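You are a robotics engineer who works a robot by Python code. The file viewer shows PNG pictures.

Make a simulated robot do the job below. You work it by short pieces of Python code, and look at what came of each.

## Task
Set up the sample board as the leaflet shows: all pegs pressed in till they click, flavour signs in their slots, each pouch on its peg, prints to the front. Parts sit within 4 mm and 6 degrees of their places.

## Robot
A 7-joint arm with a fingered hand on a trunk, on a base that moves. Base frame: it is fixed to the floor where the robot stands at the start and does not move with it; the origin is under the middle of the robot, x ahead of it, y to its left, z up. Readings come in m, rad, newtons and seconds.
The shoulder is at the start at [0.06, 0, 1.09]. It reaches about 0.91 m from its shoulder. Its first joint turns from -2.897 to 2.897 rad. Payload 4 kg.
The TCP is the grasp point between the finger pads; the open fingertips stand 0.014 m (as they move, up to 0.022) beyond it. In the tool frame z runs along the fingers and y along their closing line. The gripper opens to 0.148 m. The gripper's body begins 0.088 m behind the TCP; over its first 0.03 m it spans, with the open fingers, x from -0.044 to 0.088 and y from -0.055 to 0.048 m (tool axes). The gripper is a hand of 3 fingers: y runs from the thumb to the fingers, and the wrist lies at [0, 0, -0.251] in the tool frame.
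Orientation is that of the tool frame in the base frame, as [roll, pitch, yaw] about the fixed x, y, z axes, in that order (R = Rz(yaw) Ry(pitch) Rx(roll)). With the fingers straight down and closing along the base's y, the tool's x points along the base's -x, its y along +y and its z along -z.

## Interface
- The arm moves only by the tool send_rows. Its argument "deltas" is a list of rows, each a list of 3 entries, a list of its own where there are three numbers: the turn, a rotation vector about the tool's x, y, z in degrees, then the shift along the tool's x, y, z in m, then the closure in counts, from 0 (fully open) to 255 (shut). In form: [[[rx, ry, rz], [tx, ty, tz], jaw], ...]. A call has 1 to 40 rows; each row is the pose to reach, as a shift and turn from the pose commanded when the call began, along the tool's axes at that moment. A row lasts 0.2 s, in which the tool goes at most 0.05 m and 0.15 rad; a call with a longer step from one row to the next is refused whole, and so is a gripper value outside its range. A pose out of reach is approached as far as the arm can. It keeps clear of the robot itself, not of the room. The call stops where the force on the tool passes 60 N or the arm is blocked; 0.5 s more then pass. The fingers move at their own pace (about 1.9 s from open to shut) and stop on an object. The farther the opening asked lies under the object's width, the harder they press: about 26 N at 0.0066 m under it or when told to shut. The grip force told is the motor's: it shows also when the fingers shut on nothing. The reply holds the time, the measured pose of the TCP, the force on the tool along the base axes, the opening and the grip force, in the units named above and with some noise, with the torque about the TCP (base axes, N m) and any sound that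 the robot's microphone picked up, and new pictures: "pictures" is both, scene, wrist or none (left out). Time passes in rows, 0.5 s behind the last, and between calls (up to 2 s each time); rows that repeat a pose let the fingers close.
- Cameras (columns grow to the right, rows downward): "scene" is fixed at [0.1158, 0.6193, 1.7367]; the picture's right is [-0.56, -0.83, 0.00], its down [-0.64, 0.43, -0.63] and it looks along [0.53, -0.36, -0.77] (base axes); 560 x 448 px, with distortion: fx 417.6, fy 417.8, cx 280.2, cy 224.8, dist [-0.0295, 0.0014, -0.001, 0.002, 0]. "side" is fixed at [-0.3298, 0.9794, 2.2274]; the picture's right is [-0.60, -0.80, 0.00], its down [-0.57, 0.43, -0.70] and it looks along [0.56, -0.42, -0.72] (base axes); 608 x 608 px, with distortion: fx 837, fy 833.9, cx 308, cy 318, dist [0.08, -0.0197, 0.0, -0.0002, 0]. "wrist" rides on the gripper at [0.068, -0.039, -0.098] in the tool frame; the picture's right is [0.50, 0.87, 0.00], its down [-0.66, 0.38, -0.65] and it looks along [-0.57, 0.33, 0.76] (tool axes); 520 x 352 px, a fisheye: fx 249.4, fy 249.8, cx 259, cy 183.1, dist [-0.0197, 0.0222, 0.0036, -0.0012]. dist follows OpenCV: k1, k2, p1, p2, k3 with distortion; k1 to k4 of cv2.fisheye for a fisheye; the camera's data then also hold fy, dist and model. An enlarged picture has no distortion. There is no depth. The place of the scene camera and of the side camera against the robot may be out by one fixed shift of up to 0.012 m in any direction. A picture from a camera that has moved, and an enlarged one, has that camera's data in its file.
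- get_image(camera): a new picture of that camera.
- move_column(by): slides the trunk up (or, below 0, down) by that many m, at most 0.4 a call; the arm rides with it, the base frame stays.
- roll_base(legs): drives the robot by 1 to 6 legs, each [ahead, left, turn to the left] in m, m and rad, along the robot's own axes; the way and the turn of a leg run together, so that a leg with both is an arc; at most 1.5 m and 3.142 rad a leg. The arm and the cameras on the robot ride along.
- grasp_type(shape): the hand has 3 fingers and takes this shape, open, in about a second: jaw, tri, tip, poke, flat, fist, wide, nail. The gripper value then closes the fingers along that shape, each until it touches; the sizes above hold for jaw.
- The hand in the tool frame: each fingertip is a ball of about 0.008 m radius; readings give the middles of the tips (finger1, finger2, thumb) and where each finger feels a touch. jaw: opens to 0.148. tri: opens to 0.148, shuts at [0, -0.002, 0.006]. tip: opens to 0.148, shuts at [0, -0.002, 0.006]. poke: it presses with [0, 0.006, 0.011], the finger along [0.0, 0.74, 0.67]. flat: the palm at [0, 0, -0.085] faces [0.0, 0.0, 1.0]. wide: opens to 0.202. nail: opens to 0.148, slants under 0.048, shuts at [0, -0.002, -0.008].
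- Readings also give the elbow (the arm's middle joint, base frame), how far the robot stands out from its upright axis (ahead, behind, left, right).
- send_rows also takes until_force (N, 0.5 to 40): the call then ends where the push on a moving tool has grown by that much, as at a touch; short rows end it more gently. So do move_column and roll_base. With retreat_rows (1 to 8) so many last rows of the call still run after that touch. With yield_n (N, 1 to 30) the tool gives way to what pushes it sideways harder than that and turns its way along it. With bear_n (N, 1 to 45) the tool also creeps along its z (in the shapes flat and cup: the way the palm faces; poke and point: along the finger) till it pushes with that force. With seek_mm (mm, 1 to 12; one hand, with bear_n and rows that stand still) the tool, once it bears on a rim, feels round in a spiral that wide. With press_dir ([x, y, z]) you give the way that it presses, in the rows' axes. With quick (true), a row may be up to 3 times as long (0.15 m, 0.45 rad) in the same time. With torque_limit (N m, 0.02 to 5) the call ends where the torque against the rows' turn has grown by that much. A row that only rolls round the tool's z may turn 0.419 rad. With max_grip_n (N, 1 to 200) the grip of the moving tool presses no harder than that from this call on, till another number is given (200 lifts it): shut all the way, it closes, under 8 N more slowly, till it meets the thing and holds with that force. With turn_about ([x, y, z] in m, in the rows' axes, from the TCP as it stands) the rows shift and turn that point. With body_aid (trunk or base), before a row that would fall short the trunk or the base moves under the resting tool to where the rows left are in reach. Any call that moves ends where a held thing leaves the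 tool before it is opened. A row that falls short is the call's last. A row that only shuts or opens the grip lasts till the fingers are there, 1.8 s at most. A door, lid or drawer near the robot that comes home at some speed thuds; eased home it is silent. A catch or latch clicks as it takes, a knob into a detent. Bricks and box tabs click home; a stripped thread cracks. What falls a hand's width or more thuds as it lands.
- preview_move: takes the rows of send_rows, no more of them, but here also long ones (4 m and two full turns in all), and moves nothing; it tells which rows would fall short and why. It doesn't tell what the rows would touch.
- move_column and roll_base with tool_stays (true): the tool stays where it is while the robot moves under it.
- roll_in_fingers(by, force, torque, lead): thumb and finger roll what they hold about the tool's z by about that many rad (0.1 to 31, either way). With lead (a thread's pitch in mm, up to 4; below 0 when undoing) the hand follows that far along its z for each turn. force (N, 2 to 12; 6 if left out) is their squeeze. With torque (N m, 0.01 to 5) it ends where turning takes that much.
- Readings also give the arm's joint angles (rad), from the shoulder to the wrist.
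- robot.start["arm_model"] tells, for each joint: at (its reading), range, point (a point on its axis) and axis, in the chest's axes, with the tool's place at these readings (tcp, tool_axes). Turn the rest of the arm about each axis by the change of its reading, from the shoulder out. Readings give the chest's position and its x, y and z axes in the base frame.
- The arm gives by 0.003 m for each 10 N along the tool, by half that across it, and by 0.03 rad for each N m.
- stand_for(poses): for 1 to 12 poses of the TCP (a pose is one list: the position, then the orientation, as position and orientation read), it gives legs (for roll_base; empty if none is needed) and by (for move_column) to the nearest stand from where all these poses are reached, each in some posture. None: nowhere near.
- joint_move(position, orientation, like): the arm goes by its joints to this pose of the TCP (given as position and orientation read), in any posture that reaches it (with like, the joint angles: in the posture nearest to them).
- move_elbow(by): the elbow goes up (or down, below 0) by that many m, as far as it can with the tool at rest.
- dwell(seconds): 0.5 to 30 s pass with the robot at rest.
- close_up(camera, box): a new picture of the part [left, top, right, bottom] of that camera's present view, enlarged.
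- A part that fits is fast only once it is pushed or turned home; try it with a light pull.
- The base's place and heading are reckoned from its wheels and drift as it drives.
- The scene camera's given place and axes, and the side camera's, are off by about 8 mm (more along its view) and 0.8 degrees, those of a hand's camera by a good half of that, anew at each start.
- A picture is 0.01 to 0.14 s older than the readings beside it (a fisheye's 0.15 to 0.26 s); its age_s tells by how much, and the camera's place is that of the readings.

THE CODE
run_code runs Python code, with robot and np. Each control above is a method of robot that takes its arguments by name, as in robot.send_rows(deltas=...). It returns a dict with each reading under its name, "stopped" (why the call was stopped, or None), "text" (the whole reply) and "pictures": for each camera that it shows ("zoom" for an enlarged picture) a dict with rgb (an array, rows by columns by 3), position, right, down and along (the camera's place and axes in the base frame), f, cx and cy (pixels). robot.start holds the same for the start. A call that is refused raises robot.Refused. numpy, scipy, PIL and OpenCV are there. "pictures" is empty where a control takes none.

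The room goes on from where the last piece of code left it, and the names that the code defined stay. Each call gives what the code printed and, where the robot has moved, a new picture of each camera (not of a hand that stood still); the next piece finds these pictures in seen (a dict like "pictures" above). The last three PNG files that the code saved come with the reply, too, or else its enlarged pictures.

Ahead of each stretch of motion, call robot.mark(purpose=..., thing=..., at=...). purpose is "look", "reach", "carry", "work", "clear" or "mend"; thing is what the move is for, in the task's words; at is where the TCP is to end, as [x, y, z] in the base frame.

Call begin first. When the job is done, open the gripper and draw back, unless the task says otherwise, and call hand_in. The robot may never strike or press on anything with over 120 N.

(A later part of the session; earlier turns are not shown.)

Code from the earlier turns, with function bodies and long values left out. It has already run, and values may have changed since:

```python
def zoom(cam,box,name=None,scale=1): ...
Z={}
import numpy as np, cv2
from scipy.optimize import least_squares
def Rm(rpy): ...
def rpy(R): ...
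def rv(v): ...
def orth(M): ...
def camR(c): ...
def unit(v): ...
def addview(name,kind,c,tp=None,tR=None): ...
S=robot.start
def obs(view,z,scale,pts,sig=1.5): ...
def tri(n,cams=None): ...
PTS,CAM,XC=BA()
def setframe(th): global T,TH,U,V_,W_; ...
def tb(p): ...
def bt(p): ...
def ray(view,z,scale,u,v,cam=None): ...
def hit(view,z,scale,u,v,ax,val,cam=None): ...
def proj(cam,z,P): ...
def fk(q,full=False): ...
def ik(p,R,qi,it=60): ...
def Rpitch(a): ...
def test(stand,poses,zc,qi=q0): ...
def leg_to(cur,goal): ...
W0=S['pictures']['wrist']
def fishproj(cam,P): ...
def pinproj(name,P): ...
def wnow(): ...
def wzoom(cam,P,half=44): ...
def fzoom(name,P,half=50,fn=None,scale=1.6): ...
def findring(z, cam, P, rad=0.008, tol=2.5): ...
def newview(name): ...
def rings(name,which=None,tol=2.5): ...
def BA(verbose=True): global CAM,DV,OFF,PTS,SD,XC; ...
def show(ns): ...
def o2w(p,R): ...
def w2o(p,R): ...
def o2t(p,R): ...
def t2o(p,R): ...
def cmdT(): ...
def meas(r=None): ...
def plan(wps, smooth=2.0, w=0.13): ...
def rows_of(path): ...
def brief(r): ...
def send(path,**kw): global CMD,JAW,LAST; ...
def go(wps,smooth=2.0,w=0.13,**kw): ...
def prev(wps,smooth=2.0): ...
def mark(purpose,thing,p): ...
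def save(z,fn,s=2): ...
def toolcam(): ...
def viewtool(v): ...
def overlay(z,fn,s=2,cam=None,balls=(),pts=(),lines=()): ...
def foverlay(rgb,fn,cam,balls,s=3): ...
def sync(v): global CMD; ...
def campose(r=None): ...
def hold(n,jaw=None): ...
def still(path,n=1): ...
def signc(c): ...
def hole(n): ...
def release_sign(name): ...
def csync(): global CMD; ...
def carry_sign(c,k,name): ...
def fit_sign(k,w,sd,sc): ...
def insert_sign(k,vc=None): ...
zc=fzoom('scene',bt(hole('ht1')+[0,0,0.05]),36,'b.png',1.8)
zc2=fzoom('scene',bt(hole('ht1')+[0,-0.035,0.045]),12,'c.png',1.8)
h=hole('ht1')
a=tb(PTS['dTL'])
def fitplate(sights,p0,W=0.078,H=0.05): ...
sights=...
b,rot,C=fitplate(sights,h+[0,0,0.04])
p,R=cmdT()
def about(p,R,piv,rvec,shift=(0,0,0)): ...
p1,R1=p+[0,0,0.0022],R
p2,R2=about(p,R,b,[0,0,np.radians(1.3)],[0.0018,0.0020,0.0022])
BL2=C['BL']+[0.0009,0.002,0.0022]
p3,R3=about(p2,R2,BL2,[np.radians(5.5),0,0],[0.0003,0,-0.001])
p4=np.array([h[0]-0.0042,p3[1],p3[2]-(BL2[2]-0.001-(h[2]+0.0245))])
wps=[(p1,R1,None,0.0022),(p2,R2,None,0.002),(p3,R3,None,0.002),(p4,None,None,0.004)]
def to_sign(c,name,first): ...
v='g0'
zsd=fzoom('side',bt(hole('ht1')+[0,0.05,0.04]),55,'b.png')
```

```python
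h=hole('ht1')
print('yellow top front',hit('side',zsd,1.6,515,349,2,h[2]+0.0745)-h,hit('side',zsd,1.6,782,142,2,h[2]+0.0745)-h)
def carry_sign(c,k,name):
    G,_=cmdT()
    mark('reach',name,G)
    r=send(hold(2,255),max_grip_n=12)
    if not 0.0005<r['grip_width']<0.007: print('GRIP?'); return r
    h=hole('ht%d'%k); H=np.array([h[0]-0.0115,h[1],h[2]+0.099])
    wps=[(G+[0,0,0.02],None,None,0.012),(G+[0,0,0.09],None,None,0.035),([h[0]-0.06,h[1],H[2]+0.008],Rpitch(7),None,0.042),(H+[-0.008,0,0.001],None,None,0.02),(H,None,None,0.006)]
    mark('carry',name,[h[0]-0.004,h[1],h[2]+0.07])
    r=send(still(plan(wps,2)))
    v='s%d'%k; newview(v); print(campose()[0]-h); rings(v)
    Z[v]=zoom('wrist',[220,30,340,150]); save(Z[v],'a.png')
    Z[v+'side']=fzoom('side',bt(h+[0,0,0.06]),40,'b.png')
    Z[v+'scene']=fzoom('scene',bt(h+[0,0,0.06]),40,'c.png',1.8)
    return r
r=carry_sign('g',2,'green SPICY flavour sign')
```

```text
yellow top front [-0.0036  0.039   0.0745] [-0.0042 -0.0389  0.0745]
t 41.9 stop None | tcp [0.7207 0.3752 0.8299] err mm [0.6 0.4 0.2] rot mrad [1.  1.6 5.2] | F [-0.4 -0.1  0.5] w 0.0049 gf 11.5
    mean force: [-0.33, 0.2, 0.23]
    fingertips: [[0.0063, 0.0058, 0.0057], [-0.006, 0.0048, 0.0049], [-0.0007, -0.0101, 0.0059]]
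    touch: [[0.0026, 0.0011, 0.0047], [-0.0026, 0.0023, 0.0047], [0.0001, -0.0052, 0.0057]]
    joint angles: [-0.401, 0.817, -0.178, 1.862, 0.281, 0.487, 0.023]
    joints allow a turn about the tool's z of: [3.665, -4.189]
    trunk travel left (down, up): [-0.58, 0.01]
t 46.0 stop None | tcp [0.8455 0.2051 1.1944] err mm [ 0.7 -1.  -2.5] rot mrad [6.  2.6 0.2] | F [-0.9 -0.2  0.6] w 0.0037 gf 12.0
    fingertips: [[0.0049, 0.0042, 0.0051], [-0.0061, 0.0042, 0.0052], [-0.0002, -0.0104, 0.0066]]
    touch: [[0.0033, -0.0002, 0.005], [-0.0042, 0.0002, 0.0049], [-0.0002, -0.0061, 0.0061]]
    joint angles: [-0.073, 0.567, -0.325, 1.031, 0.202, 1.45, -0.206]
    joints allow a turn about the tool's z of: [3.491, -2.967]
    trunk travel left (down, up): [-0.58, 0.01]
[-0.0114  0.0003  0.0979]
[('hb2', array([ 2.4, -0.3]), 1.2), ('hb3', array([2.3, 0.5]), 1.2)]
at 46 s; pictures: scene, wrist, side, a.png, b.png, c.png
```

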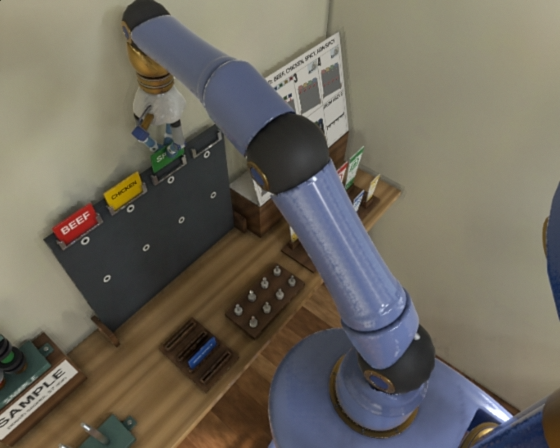

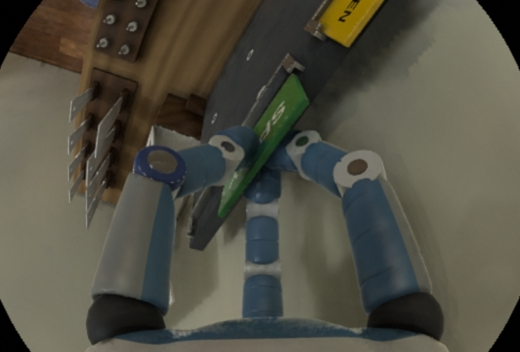

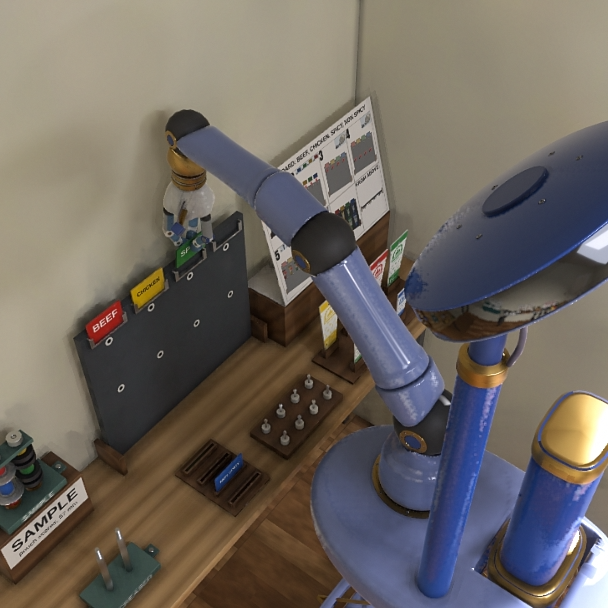

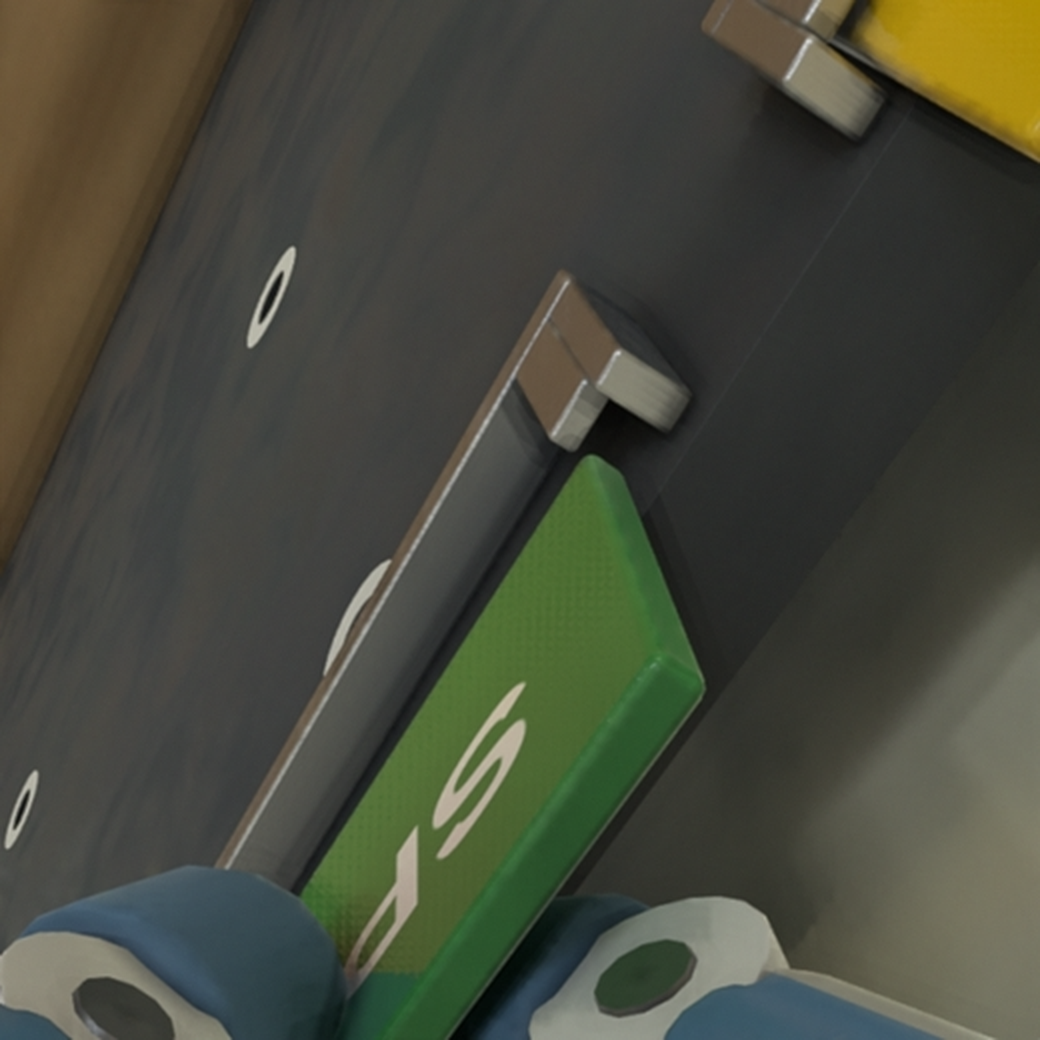

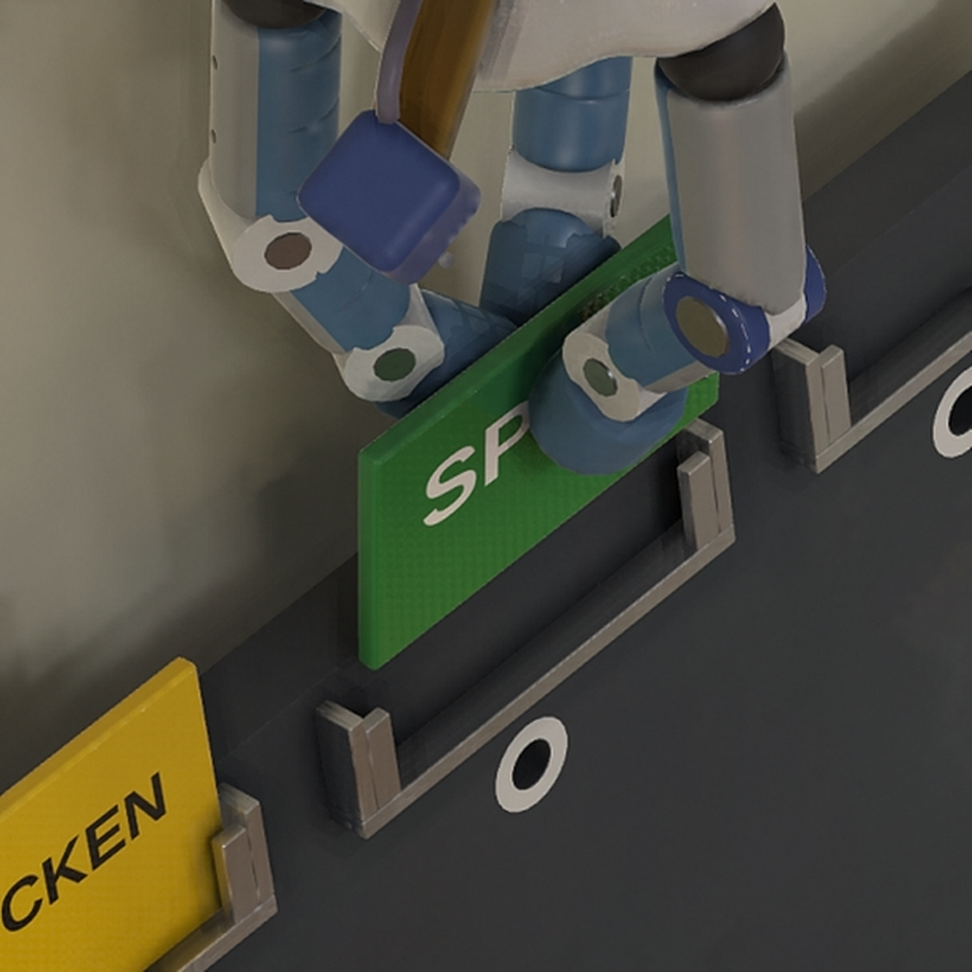

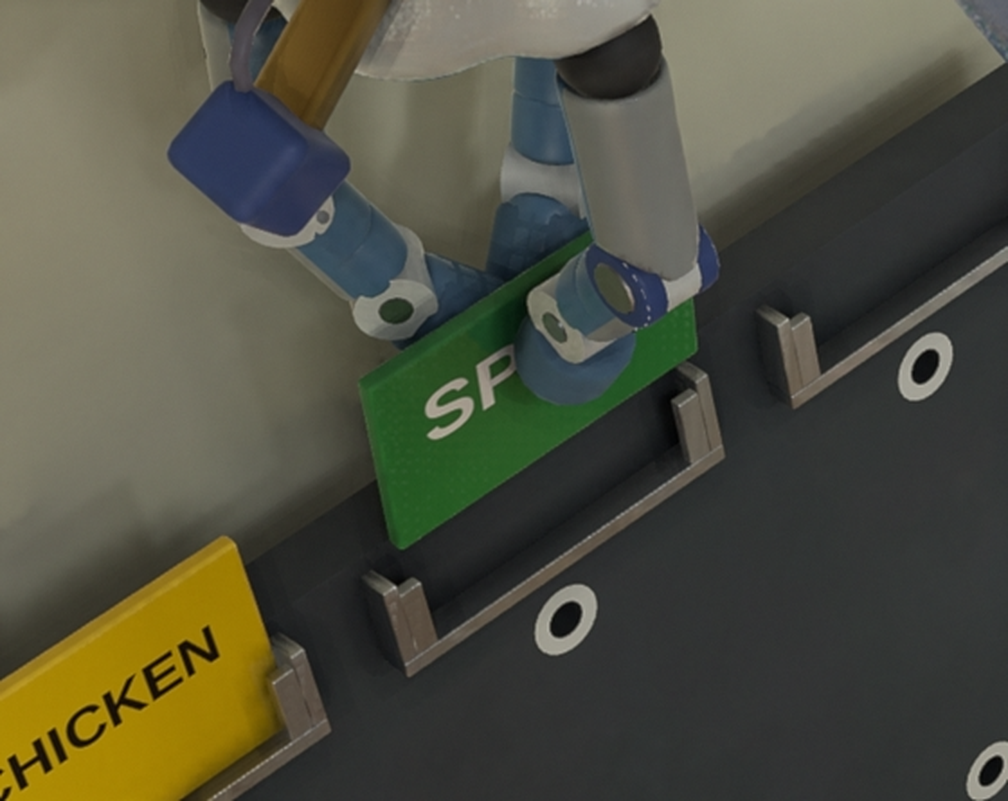

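```python
def fit_sign(k,w,sd,sc):
    global SB,SROT,SC
    v='s%d'%k; sl=lambda d:{v+a:b for a,b in d.items() if a in('wf','lip','TL','BL')}
    obs(v,Z[v],2,sl(w),3); obs('side',Z[v+'side'],1.6,sl(sd),2); obs('scene',Z[v+'scene'],1.8,sl(sc),2)
    for c,z in (('side',Z[v+'side']),('scene',Z[v+'scene'])):
        f=findring(z,CAM[c],PTS['ht%d'%k])
        if f: obs(c,z,1,{'ht%d'%k:f[:2]},0.5)
    BA(); h=hole('ht%d'%k); p,R=viewtool(v)
    for n in ('wf','lip'): print(n,tb(PTS[v+n])-h)
    sights=[(n,ray(c,z,s,*uv)) for c,z,s,d in ((v,Z[v],2,w),('side',Z[v+'side'],1.6,sd),('scene',Z[v+'scene'],1.8,sc)) for n,uv in d.items() if n in ('TL','TR','BL','BR')]
    SB,SROT,SC=fitplate(sights,h+[0,0,0.05]); print(SB-h,np.degrees(SROT)); print({n:SC[n]-h for n in SC}); print('tcp',p-h)
fit_sign(2,dict(TL=(657,659),BL=(586,455),wf=(619,350),lip=(552,438)),dict(TL=(374,460),BL=(374,671),BR=(719,402),wf=(352,733),lip=(390,713)),dict(TL=(370,390),BL=(401,550),BR=(698,350),wf=(382,596),lip=(420,581)))
```

```text
rms 0.51 TH 16.359
mount [-0.006   0.0009 -0.0007  0.002  -0.0018 -0.0018] +- [0.001  0.0011 0.0019 0.0013 0.0024 0.0025]
off {1: array([0.0014, 0.0023, 0.0058])}
  w3 [-0.2153  0.4669  0.9454 -0.2221 -0.0884  0.1558]
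  w4 [-0.1286 -0.0293  0.326  -0.0565  0.6745  0.1959]
  s1b [-0.6221  0.8484 -0.5985  1.4221 -0.0672 -0.4115]
  s1c [ 1.0307 -1.1999 -0.1883 -1.4244 -0.3248  0.6448]
  s1d [-0.6477 -0.1802  0.0169 -0.9461 -0.7364  0.6567]
  s2 [-0.215  -0.6021 -0.4458  0.7499  0.0657  0.0196]
wf [-0.0075  0.0435  0.0439]
lip [-0.0077  0.035   0.0419]
res mm [0.01 0.09 0.37 0.23 0.2  0.36 0.08 0.35]
[-0.0096 -0.0018  0.0539] [ -1.6772 -10.5081  -1.6755]
{'TL': array([-0.0174,  0.0387,  0.102 ]), 'TR': array([-0.0199, -0.0392,  0.1041]), 'BL': array([-0.0083,  0.0371,  0.0529]), 'BR': array([-0.0108, -0.0408,  0.0549])}
tcp [-0.0118 -0.0003  0.0974]
at 46 s; pictures: none, as the robot has not moved
```

```python
def mouth(k):
    global PIVT
    v='s%d'%k; sync(v); h=hole('ht%d'%k); p,R=cmdT()
    rvec=[-SROT[0],0,-SROT[2]]
    tgt=h+[-0.0042,0,0.0468]
    p1,R1=about(p,R,SB,rvec,tgt-SB+[-0.0012,0,0.001]); p2,_=about(p,R,SB,rvec,tgt-SB)
    r=send(still(plan([(p1,R1,None,0.004),(p2,R1,None,0.002)],1,w=0.03)),until_force=5)
    v=v+'m'; newview(v); rings(v)
    Z[v]=zoom('wrist',[230,40,330,140]); save(Z[v],'a.png')
    Z[v+'side']=fzoom('side',bt(h+[0,0,0.05]),36,'b.png')
    Z[v+'scene']=fzoom('scene',bt(h+[0,0,0.05]),32,'c.png',1.8)
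    return r
r=mouth(2)
```

```text
sync [-0.3 -0.2 -1.6] [8.2 1.4 0.5]
t 47.1 stop None | tcp [0.8506 0.207  1.1893] err mm [1.1 1.  1. ] rot mrad [-6.4 -1.5  0.5] | F [ 0.1 -0.4  1. ] w 0.0037 gf 12.2
    fingertips: [[0.0062, 0.0045, 0.0053], [-0.0061, 0.0042, 0.0052], [-0.0002, -0.0104, 0.0066]]
    touch: [[0.0041, -0.0005, 0.0051], [-0.0043, -0.0001, 0.0051], [-0.0002, -0.0061, 0.006]]
    joint angles: [-0.051, 0.586, -0.307, 1.019, 0.227, 1.445, -0.244]
    joints allow a turn about the tool's z of: [3.491, -2.967]
    trunk travel left (down, up): [-0.58, 0.01]
[('hb2', array([ 8.8, -1.4]), 1.23), ('hb3', array([ 8.7, -2.6]), 1.21)]
at 47 s; pictures: scene, wrist, side, a.png, b.png, c.png
```

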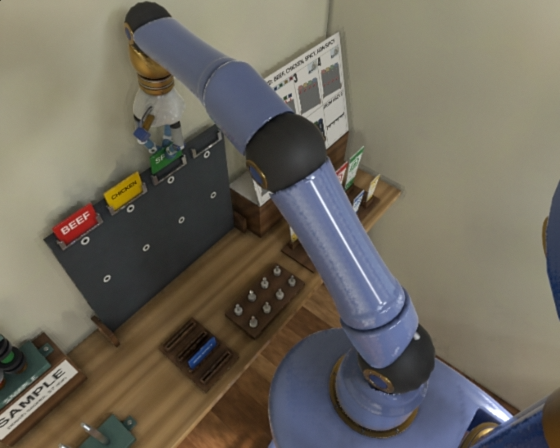

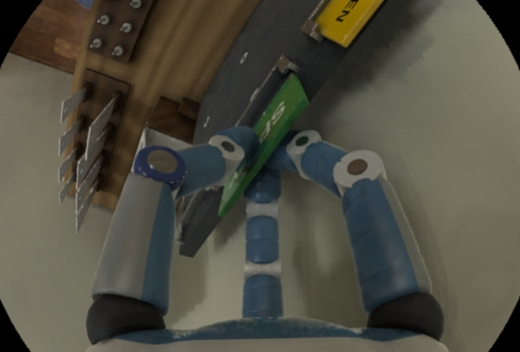

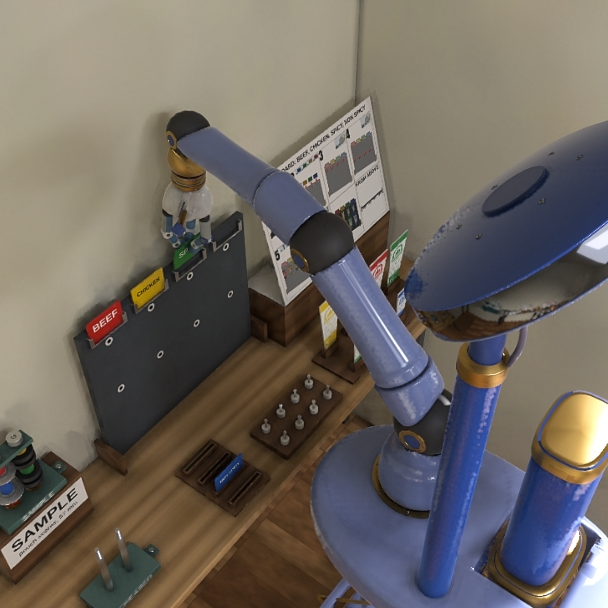

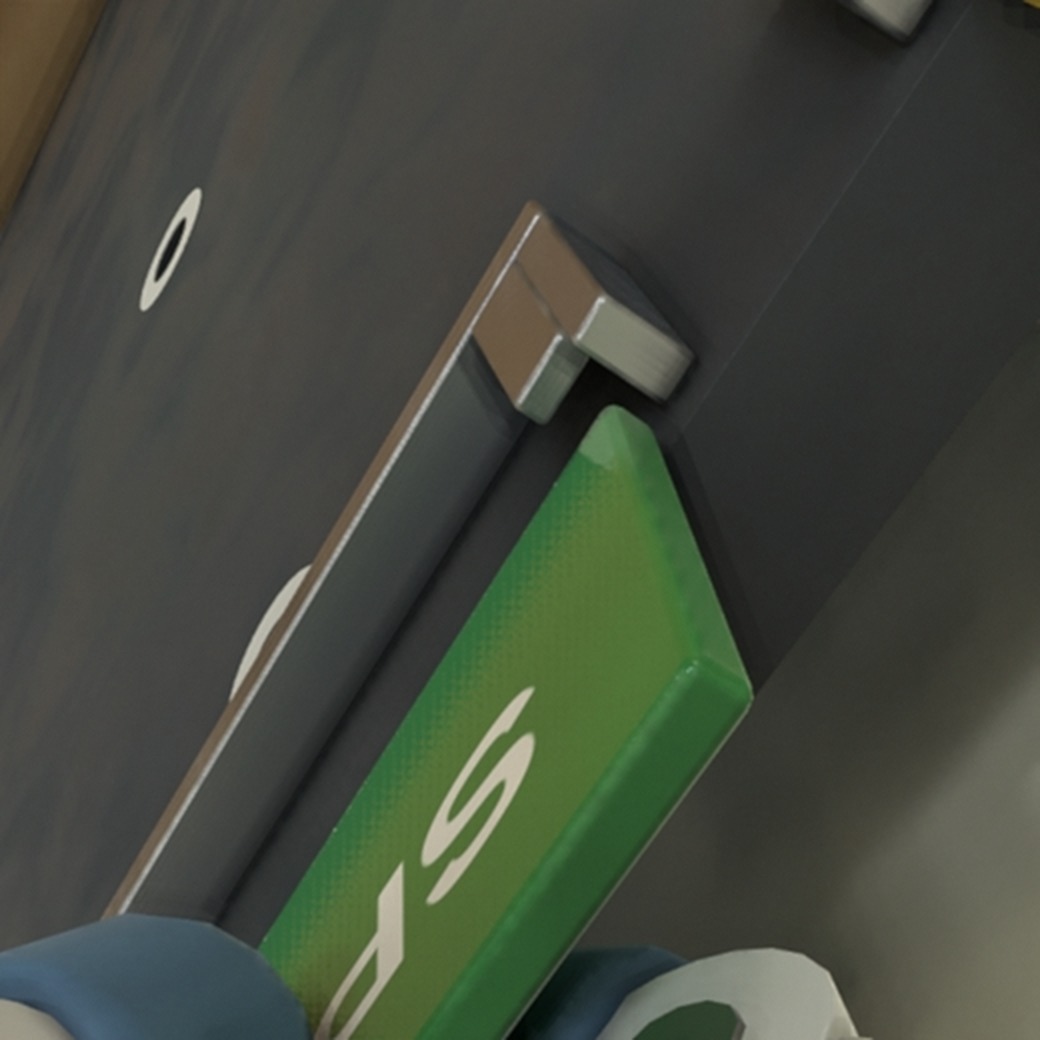

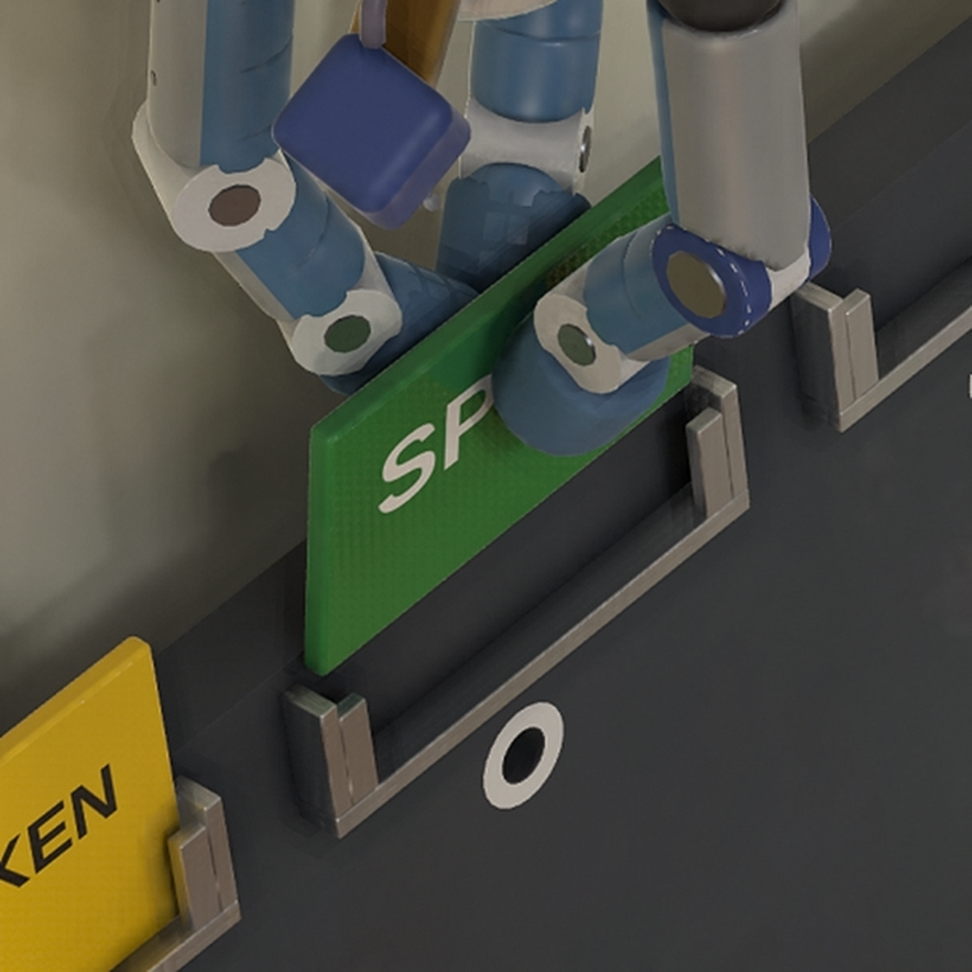

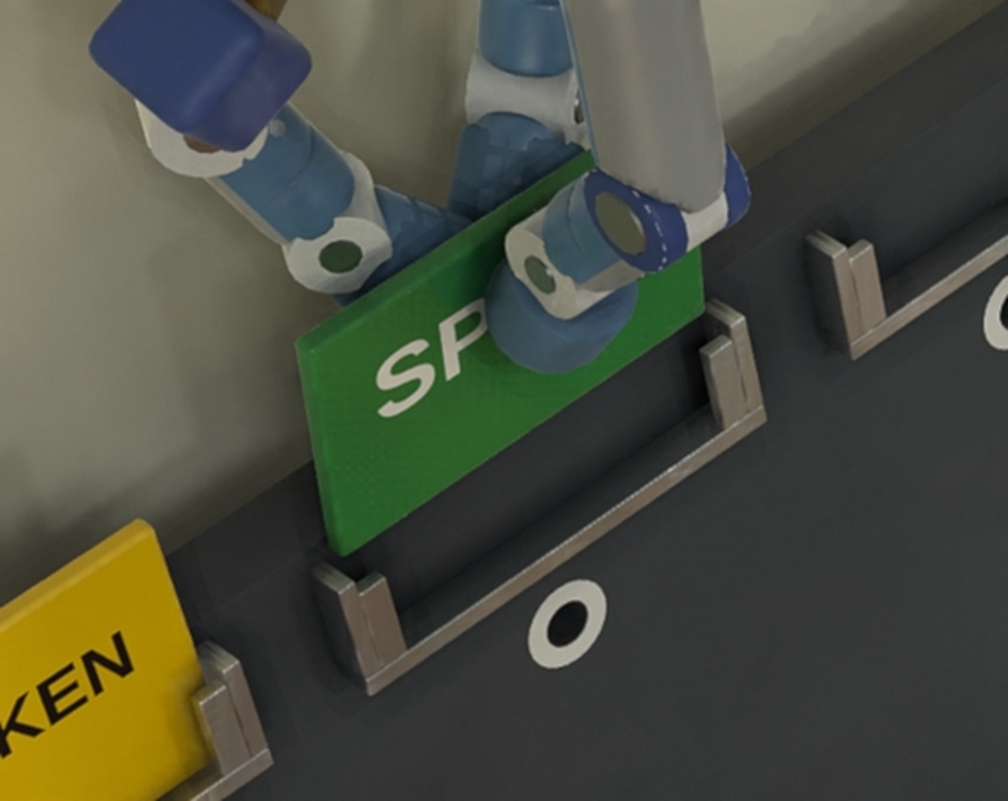

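```python
def fit_mouth(k,w,sd,sc):
    global SB,SROT,SC
    v='s%dm'%k; v0='s%d'%k
    obs(v,Z[v],2,{v0+a:b for a,b in w.items() if a in('wf','lip')},3)
    sl=lambda d:{v+a:b for a,b in d.items() if a in('TL','BL')}
    obs(v,Z[v],2,sl(w),3); obs('side',Z[v+'side'],1.6,sl(sd),2); obs('scene',Z[v+'scene'],1.8,sl(sc),2)
    BA(False); h=hole('ht%d'%k); p,R=viewtool(v)
    sights=[(n,ray(c,z,s,*uv)) for c,z,s,d in ((v,Z[v],2,w),('side',Z[v+'side'],1.6,sd),('scene',Z[v+'scene'],1.8,sc)) for n,uv in d.items() if n in ('TL','TR','BL','BR')]
    SB,SROT,SC=fitplate(sights,h+[0,0,0.05]); print(SB-h,np.degrees(SROT)); print({n:SC[n]-h for n in SC}); print('tcp',p-h,'cmd',cmdT()[0]-h)
fit_mouth(2,dict(TL=(694,658),BL=(606,404),wf=(603,297),lip=(517,405)),dict(TL=(326,436),BL=(322,677),BR=(694,380)),dict(TL=(309,351),BL=(342,557),BR=(705,313)))
```

```text
res mm [0.17 0.11 0.34 0.23 0.18 0.2  0.18 0.07]
[-0.004  -0.      0.0469] [ 0.0768 -9.9768 -0.0413]
{'TL': array([-0.0127,  0.0389,  0.0962]), 'TR': array([-0.0127, -0.0391,  0.0961]), 'BL': array([-0.004 ,  0.039 ,  0.0469]), 'BR': array([-0.0041, -0.039 ,  0.0468])}
tcp [-0.0058  0.0003  0.0909] cmd [-0.0066  0.0001  0.0903]
at 47 s; pictures: none, as the robot has not moved
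```

```python
def slide(k):
    sync('s%dm'%k); h=hole('ht%d'%k); p,R=cmdT(); d=h+[-0.0034,0,0.0245]-SB
    wps=[(p+[d[0],d[1],-0.003],None,None,0.003),(p+[d[0]+0.0003,d[1],-0.010],None,None,0.005),([h[0]-0.003,p[1]+d[1],p[2]+d[2]+0.0003],None,None,0.005)]
    r=send(still(plan(wps,1)),until_force=7); print(campose()[0]-h)
    z=fzoom('side',bt(h+[0,0,0.05]),40,'a.png'); return r
r=slide(2)
```

```text
sync [0.8 0.2 0.6] [-6.5 -0.9  2.1]
t 48.7 stop None | tcp [0.8525 0.2043 1.1681] err mm [-0.2 -1.2  1.3] rot mrad [ 0.1 -0.7 -1.6] | F [ 1.7 -1.1  1.8] w 0.0039 gf 12.1
    fingertips: [[0.0062, 0.0045, 0.0053], [-0.0073, 0.0043, 0.0054], [-0.0002, -0.01, 0.006]]
    touch: [[0.0039, -0.0004, 0.0049], [-0.005, -0.0002, 0.0051], [-0.0004, -0.0054, 0.0065]]
    joint angles: [-0.079, 0.6, -0.349, 1.07, 0.257, 1.391, -0.265]
    joints allow a turn about the tool's z of: [3.491, -2.967]
    trunk travel left (down, up): [-0.58, 0.01]
[-0.0027  0.0005  0.0693]
at 49 s; pictures: scene, wrist, side, a.png
```

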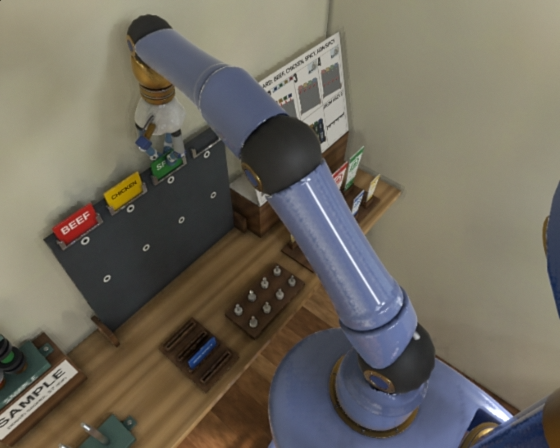

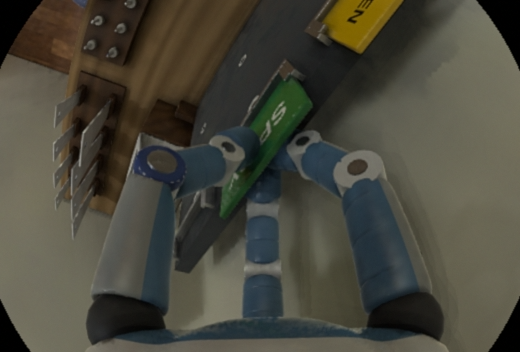

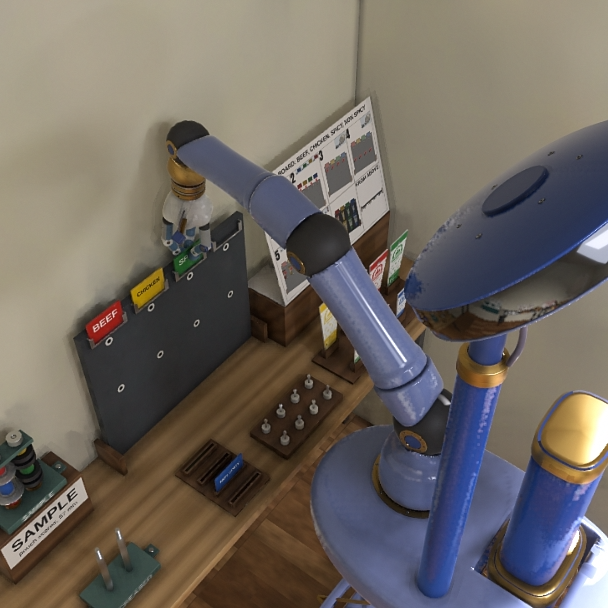

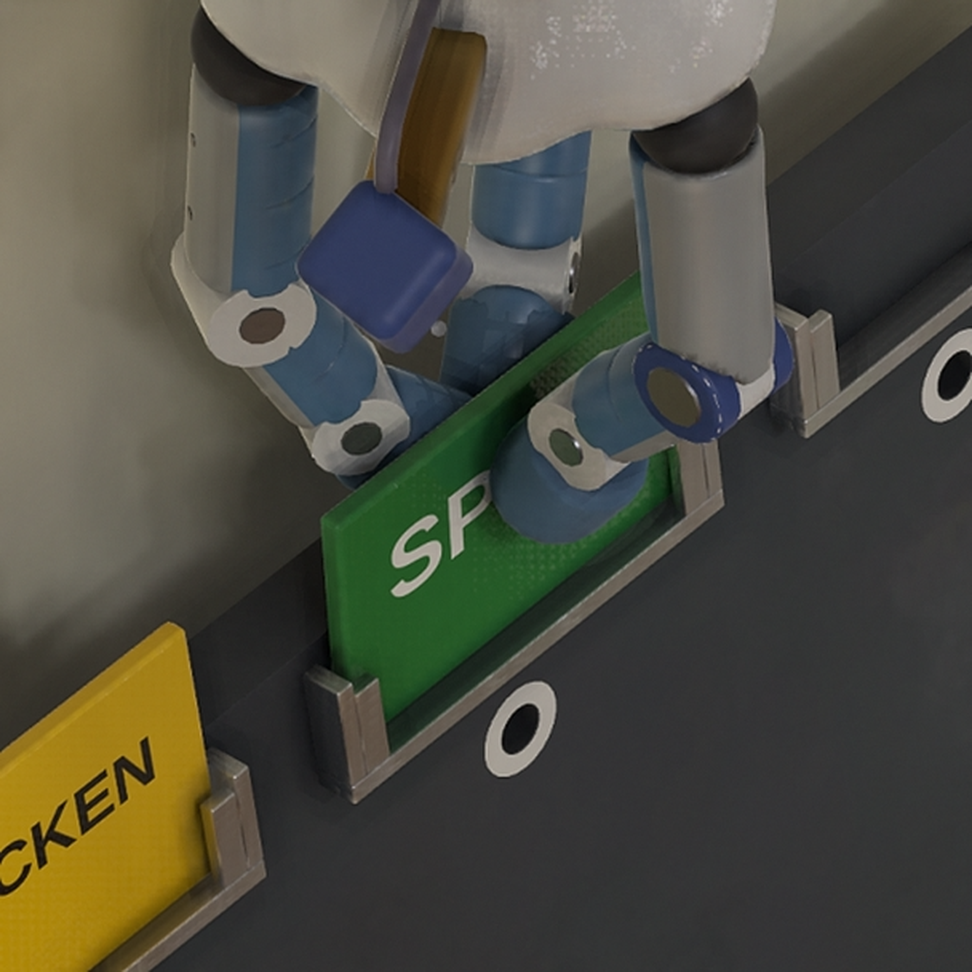

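```python
r=to_sign('b','blue NON SPICY flavour sign','green SPICY flavour sign')
print(campose(),signc('b'))
v='b0'; newview(v)
Z[v]=zoom('wrist',[170,40,350,220]); save(Z[v],'a.png')
zsd=fzoom('side',bt(hole('ht2')+[0,0.05,0.04]),55,'b.png')
```

```text
t 50.3 stop None | tcp [0.8547 0.2048 1.1674] err mm [ 2.  -0.7  0.6] rot mrad [ 0.2 -2.7 -1.7] | F [0.6 0.2 0. ] w 0.0278 gf 0.1
    mean force: [0.73, 0.28, 0.78]
    fingertips: [[0.0196, 0.0109, 0.0063], [-0.0185, 0.0117, 0.0067], [0.0008, -0.0217, 0.0061]]
    joint angles: [-0.079, 0.599, -0.349, 1.077, 0.257, 1.386, -0.267]
    joints allow a turn about the tool's z of: [3.491, -2.967]
    trunk travel left (down, up): [-0.58, 0.01]
t 54.4 stop None | tcp [0.6398 0.3728 0.829 ] err mm [ 0.1 -1.  -0.9] rot mrad [2.  0.6 1.3] | F [ 0.8 -0.4  0. ] w 0.0243 gf 0.0
    fingertips: [[0.0163, 0.0098, 0.0068], [-0.0186, 0.009, 0.0062], [-0.0002, -0.0205, 0.0059]]
    joint angles: [-0.405, 0.698, -0.106, 2.157, 0.243, 0.297, 0.087]
    joints allow a turn about the tool's z of: [3.665, -4.363]
    trunk travel left (down, up): [-0.58, 0.01]
(array([0.6391, 0.3734, 0.83  ]), array([[-0.0025,  1.    , -0.0002],
       [ 1.    ,  0.0025,  0.0026],
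       [ 0.0026, -0.0002, -1.    ]])) [0.6363 0.3739 0.8334]
at 54 s; pictures: scene, wrist, side, a.png, b.png
```

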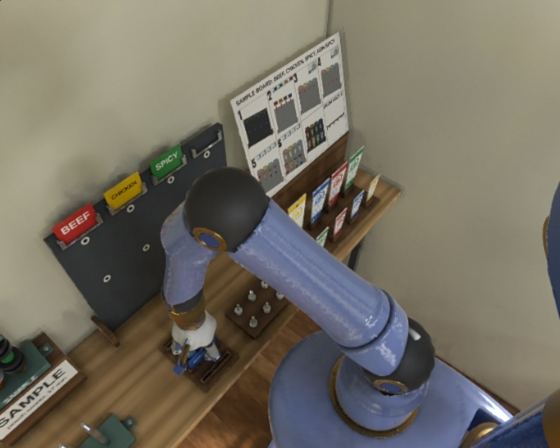

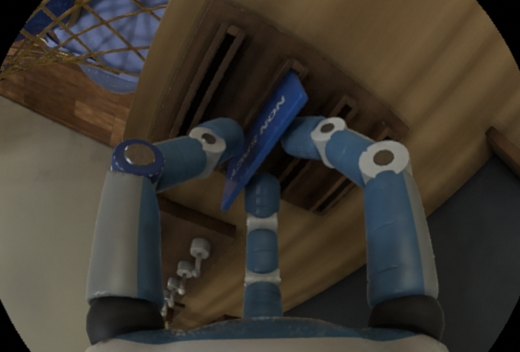

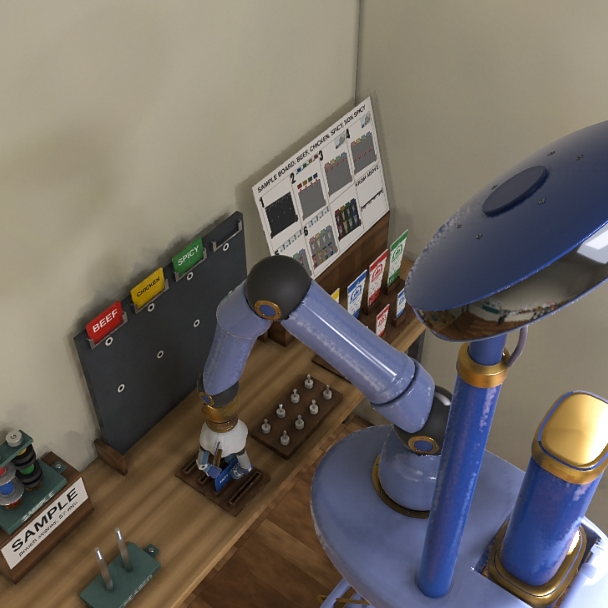

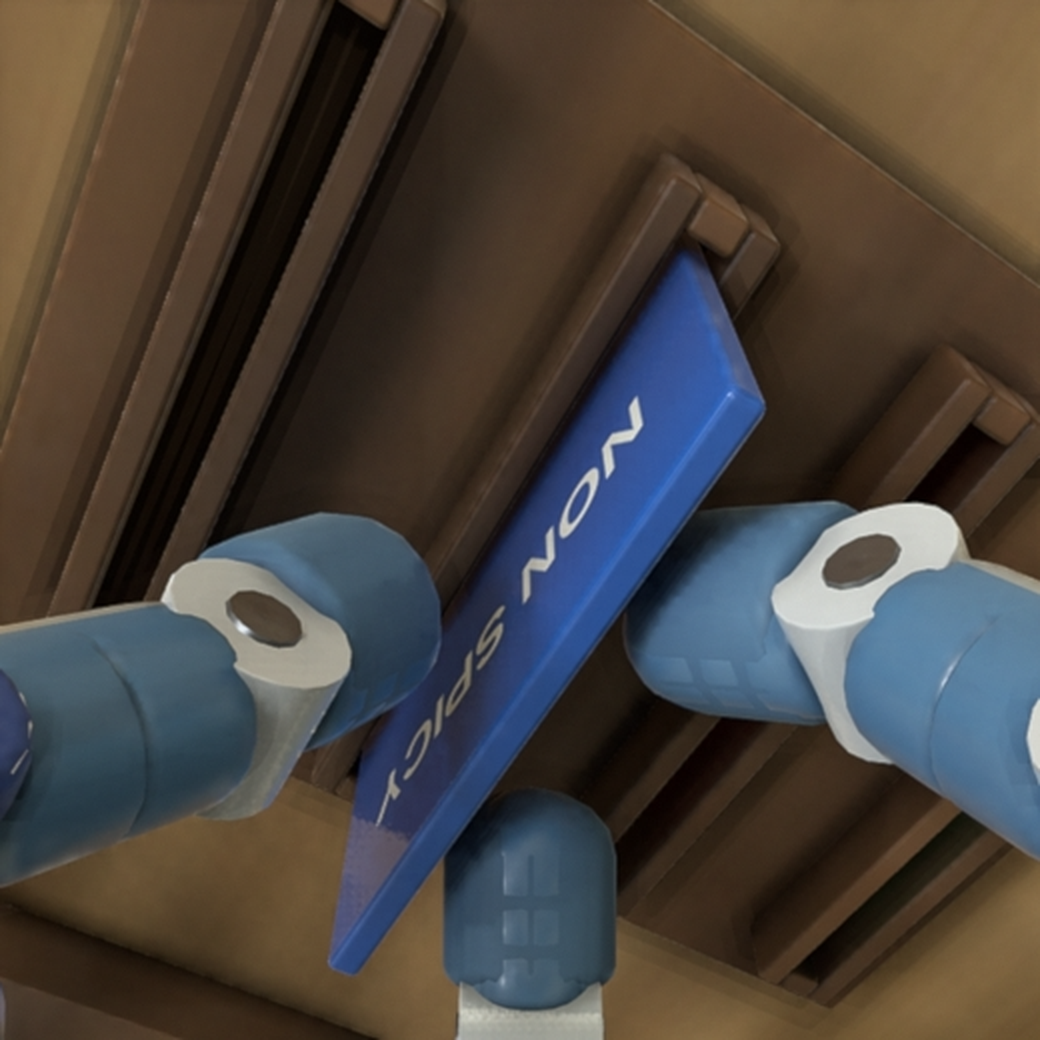

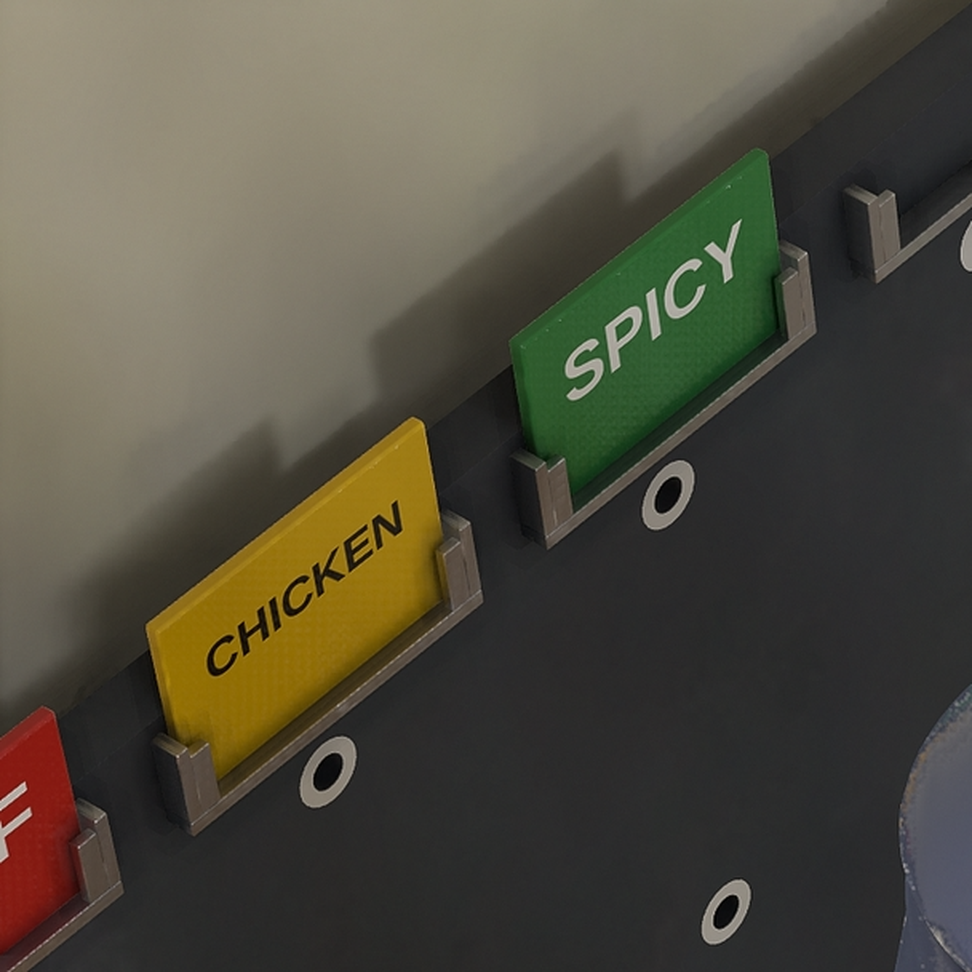

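```python
h=hole('ht2')
print('green top front',hit('side',zsd,1.6,521,349,2,h[2]+0.0745)-h,hit('side',zsd,1.6,769,154,2,h[2]+0.0745)-h)
def tri2(rays):
    A=np.zeros((3,3));b=np.zeros(3)
    for p,d in rays: M=np.eye(3)-np.outer(d,d);A+=M;b+=M@p
    return tb(np.linalg.solve(A,b))
zl={'f':2267.4,'cx':257.9,'cy':629.6,'rgb':np.zeros((608,608,3))}
def pinray(name,u,v):
    c=S['pictures'][name]; K=np.array([[c['f'],0,c['cx']],[0,c['fy'],c['cy']],[0,0,1]])
    x,y=cv2.undistortPoints(np.array([[[u,v]]],float),K,np.array(c['dist']))[0,0]; p,R=CAM[name]; return p,unit(R@[x,y,1])
def fishray(view,u,v):
    K=np.array([[W0['f'],0,W0['cx']],[0,W0['fy'],W0['cy']],[0,0,1]])
    x,y=cv2.fisheye.undistortPoints(np.array([[[u,v]]],float),K,np.array(W0['dist']))[0,0]; p,R=CAM[view]; return p,unit(R@[x,y,1])
print('leaflet TL',tri2([ray('side',zl,1,106,276),pinray('scene',230.5,100),fishray('w1',54,191.5)]))
print('leaflet BL',tri2([ray('side',zl,1,196,599),ray('scene',Z['scene_pouch'],1.8,62,396),ray('w0',Z['wrist_pouch'],2,880,872)]))
```

```text
green top front [-0.0042  0.0394  0.0745] [-0.0041 -0.0394  0.0745]
leaflet TL [0.8474 0.016  1.2018]
leaflet BL [0.7698 0.0174 0.9107]
at 54 s; pictures: none, as the robot has not moved
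```

```python
r=carry_sign('b',3,'blue NON SPICY flavour sign')
```

```text
t 55.9 stop None | tcp [0.6398 0.3728 0.8292] err mm [ 0.1 -1.  -0.7] rot mrad [ 4.  -0.6  1.3] | F [-0.6 -0.1 -0.6] w 0.0026 gf 12.3
    mean force: [0.02, -0.04, 0.31]
    fingertips: [[0.0059, 0.0044, 0.005], [-0.0067, 0.0052, 0.0064], [0.0, -0.0099, 0.0059]]
    touch: [-, [-0.0029, 0.0021, 0.0062], [-0.0011, -0.0056, 0.0065]]
    joint angles: [-0.403, 0.696, -0.105, 2.157, 0.243, 0.297, 0.086]
    joints allow a turn about the tool's z of: [3.665, -4.363]
    trunk travel left (down, up): [-0.58, 0.01]
t 60.3 stop None | tcp [0.8451 0.0959 1.1977] err mm [ 0.8 -1.2  0.7] rot mrad [-2.   3.6 -0.7] | F [-0.4  0.5 -0.5] w 0.0022 gf 11.9
    fingertips: [[0.0044, 0.0038, 0.0046], [-0.0056, 0.0046, 0.0049], [0.0, -0.0099, 0.0059]]
    touch: [-, -, [0.0003, -0.0051, 0.0055]]
    joint angles: [0.129, 0.668, -0.363, 0.862, 0.269, 1.532, -0.407]
    joints allow a turn about the tool's z of: [3.665, -2.793]
    trunk travel left (down, up): [-0.58, 0.01]
[-0.01   -0.0018  0.0997]
[('hb3', array([1.4, 8.1]), 1.21)]
at 60 s; pictures: scene, wrist, side, a.png, b.png, c.png
```

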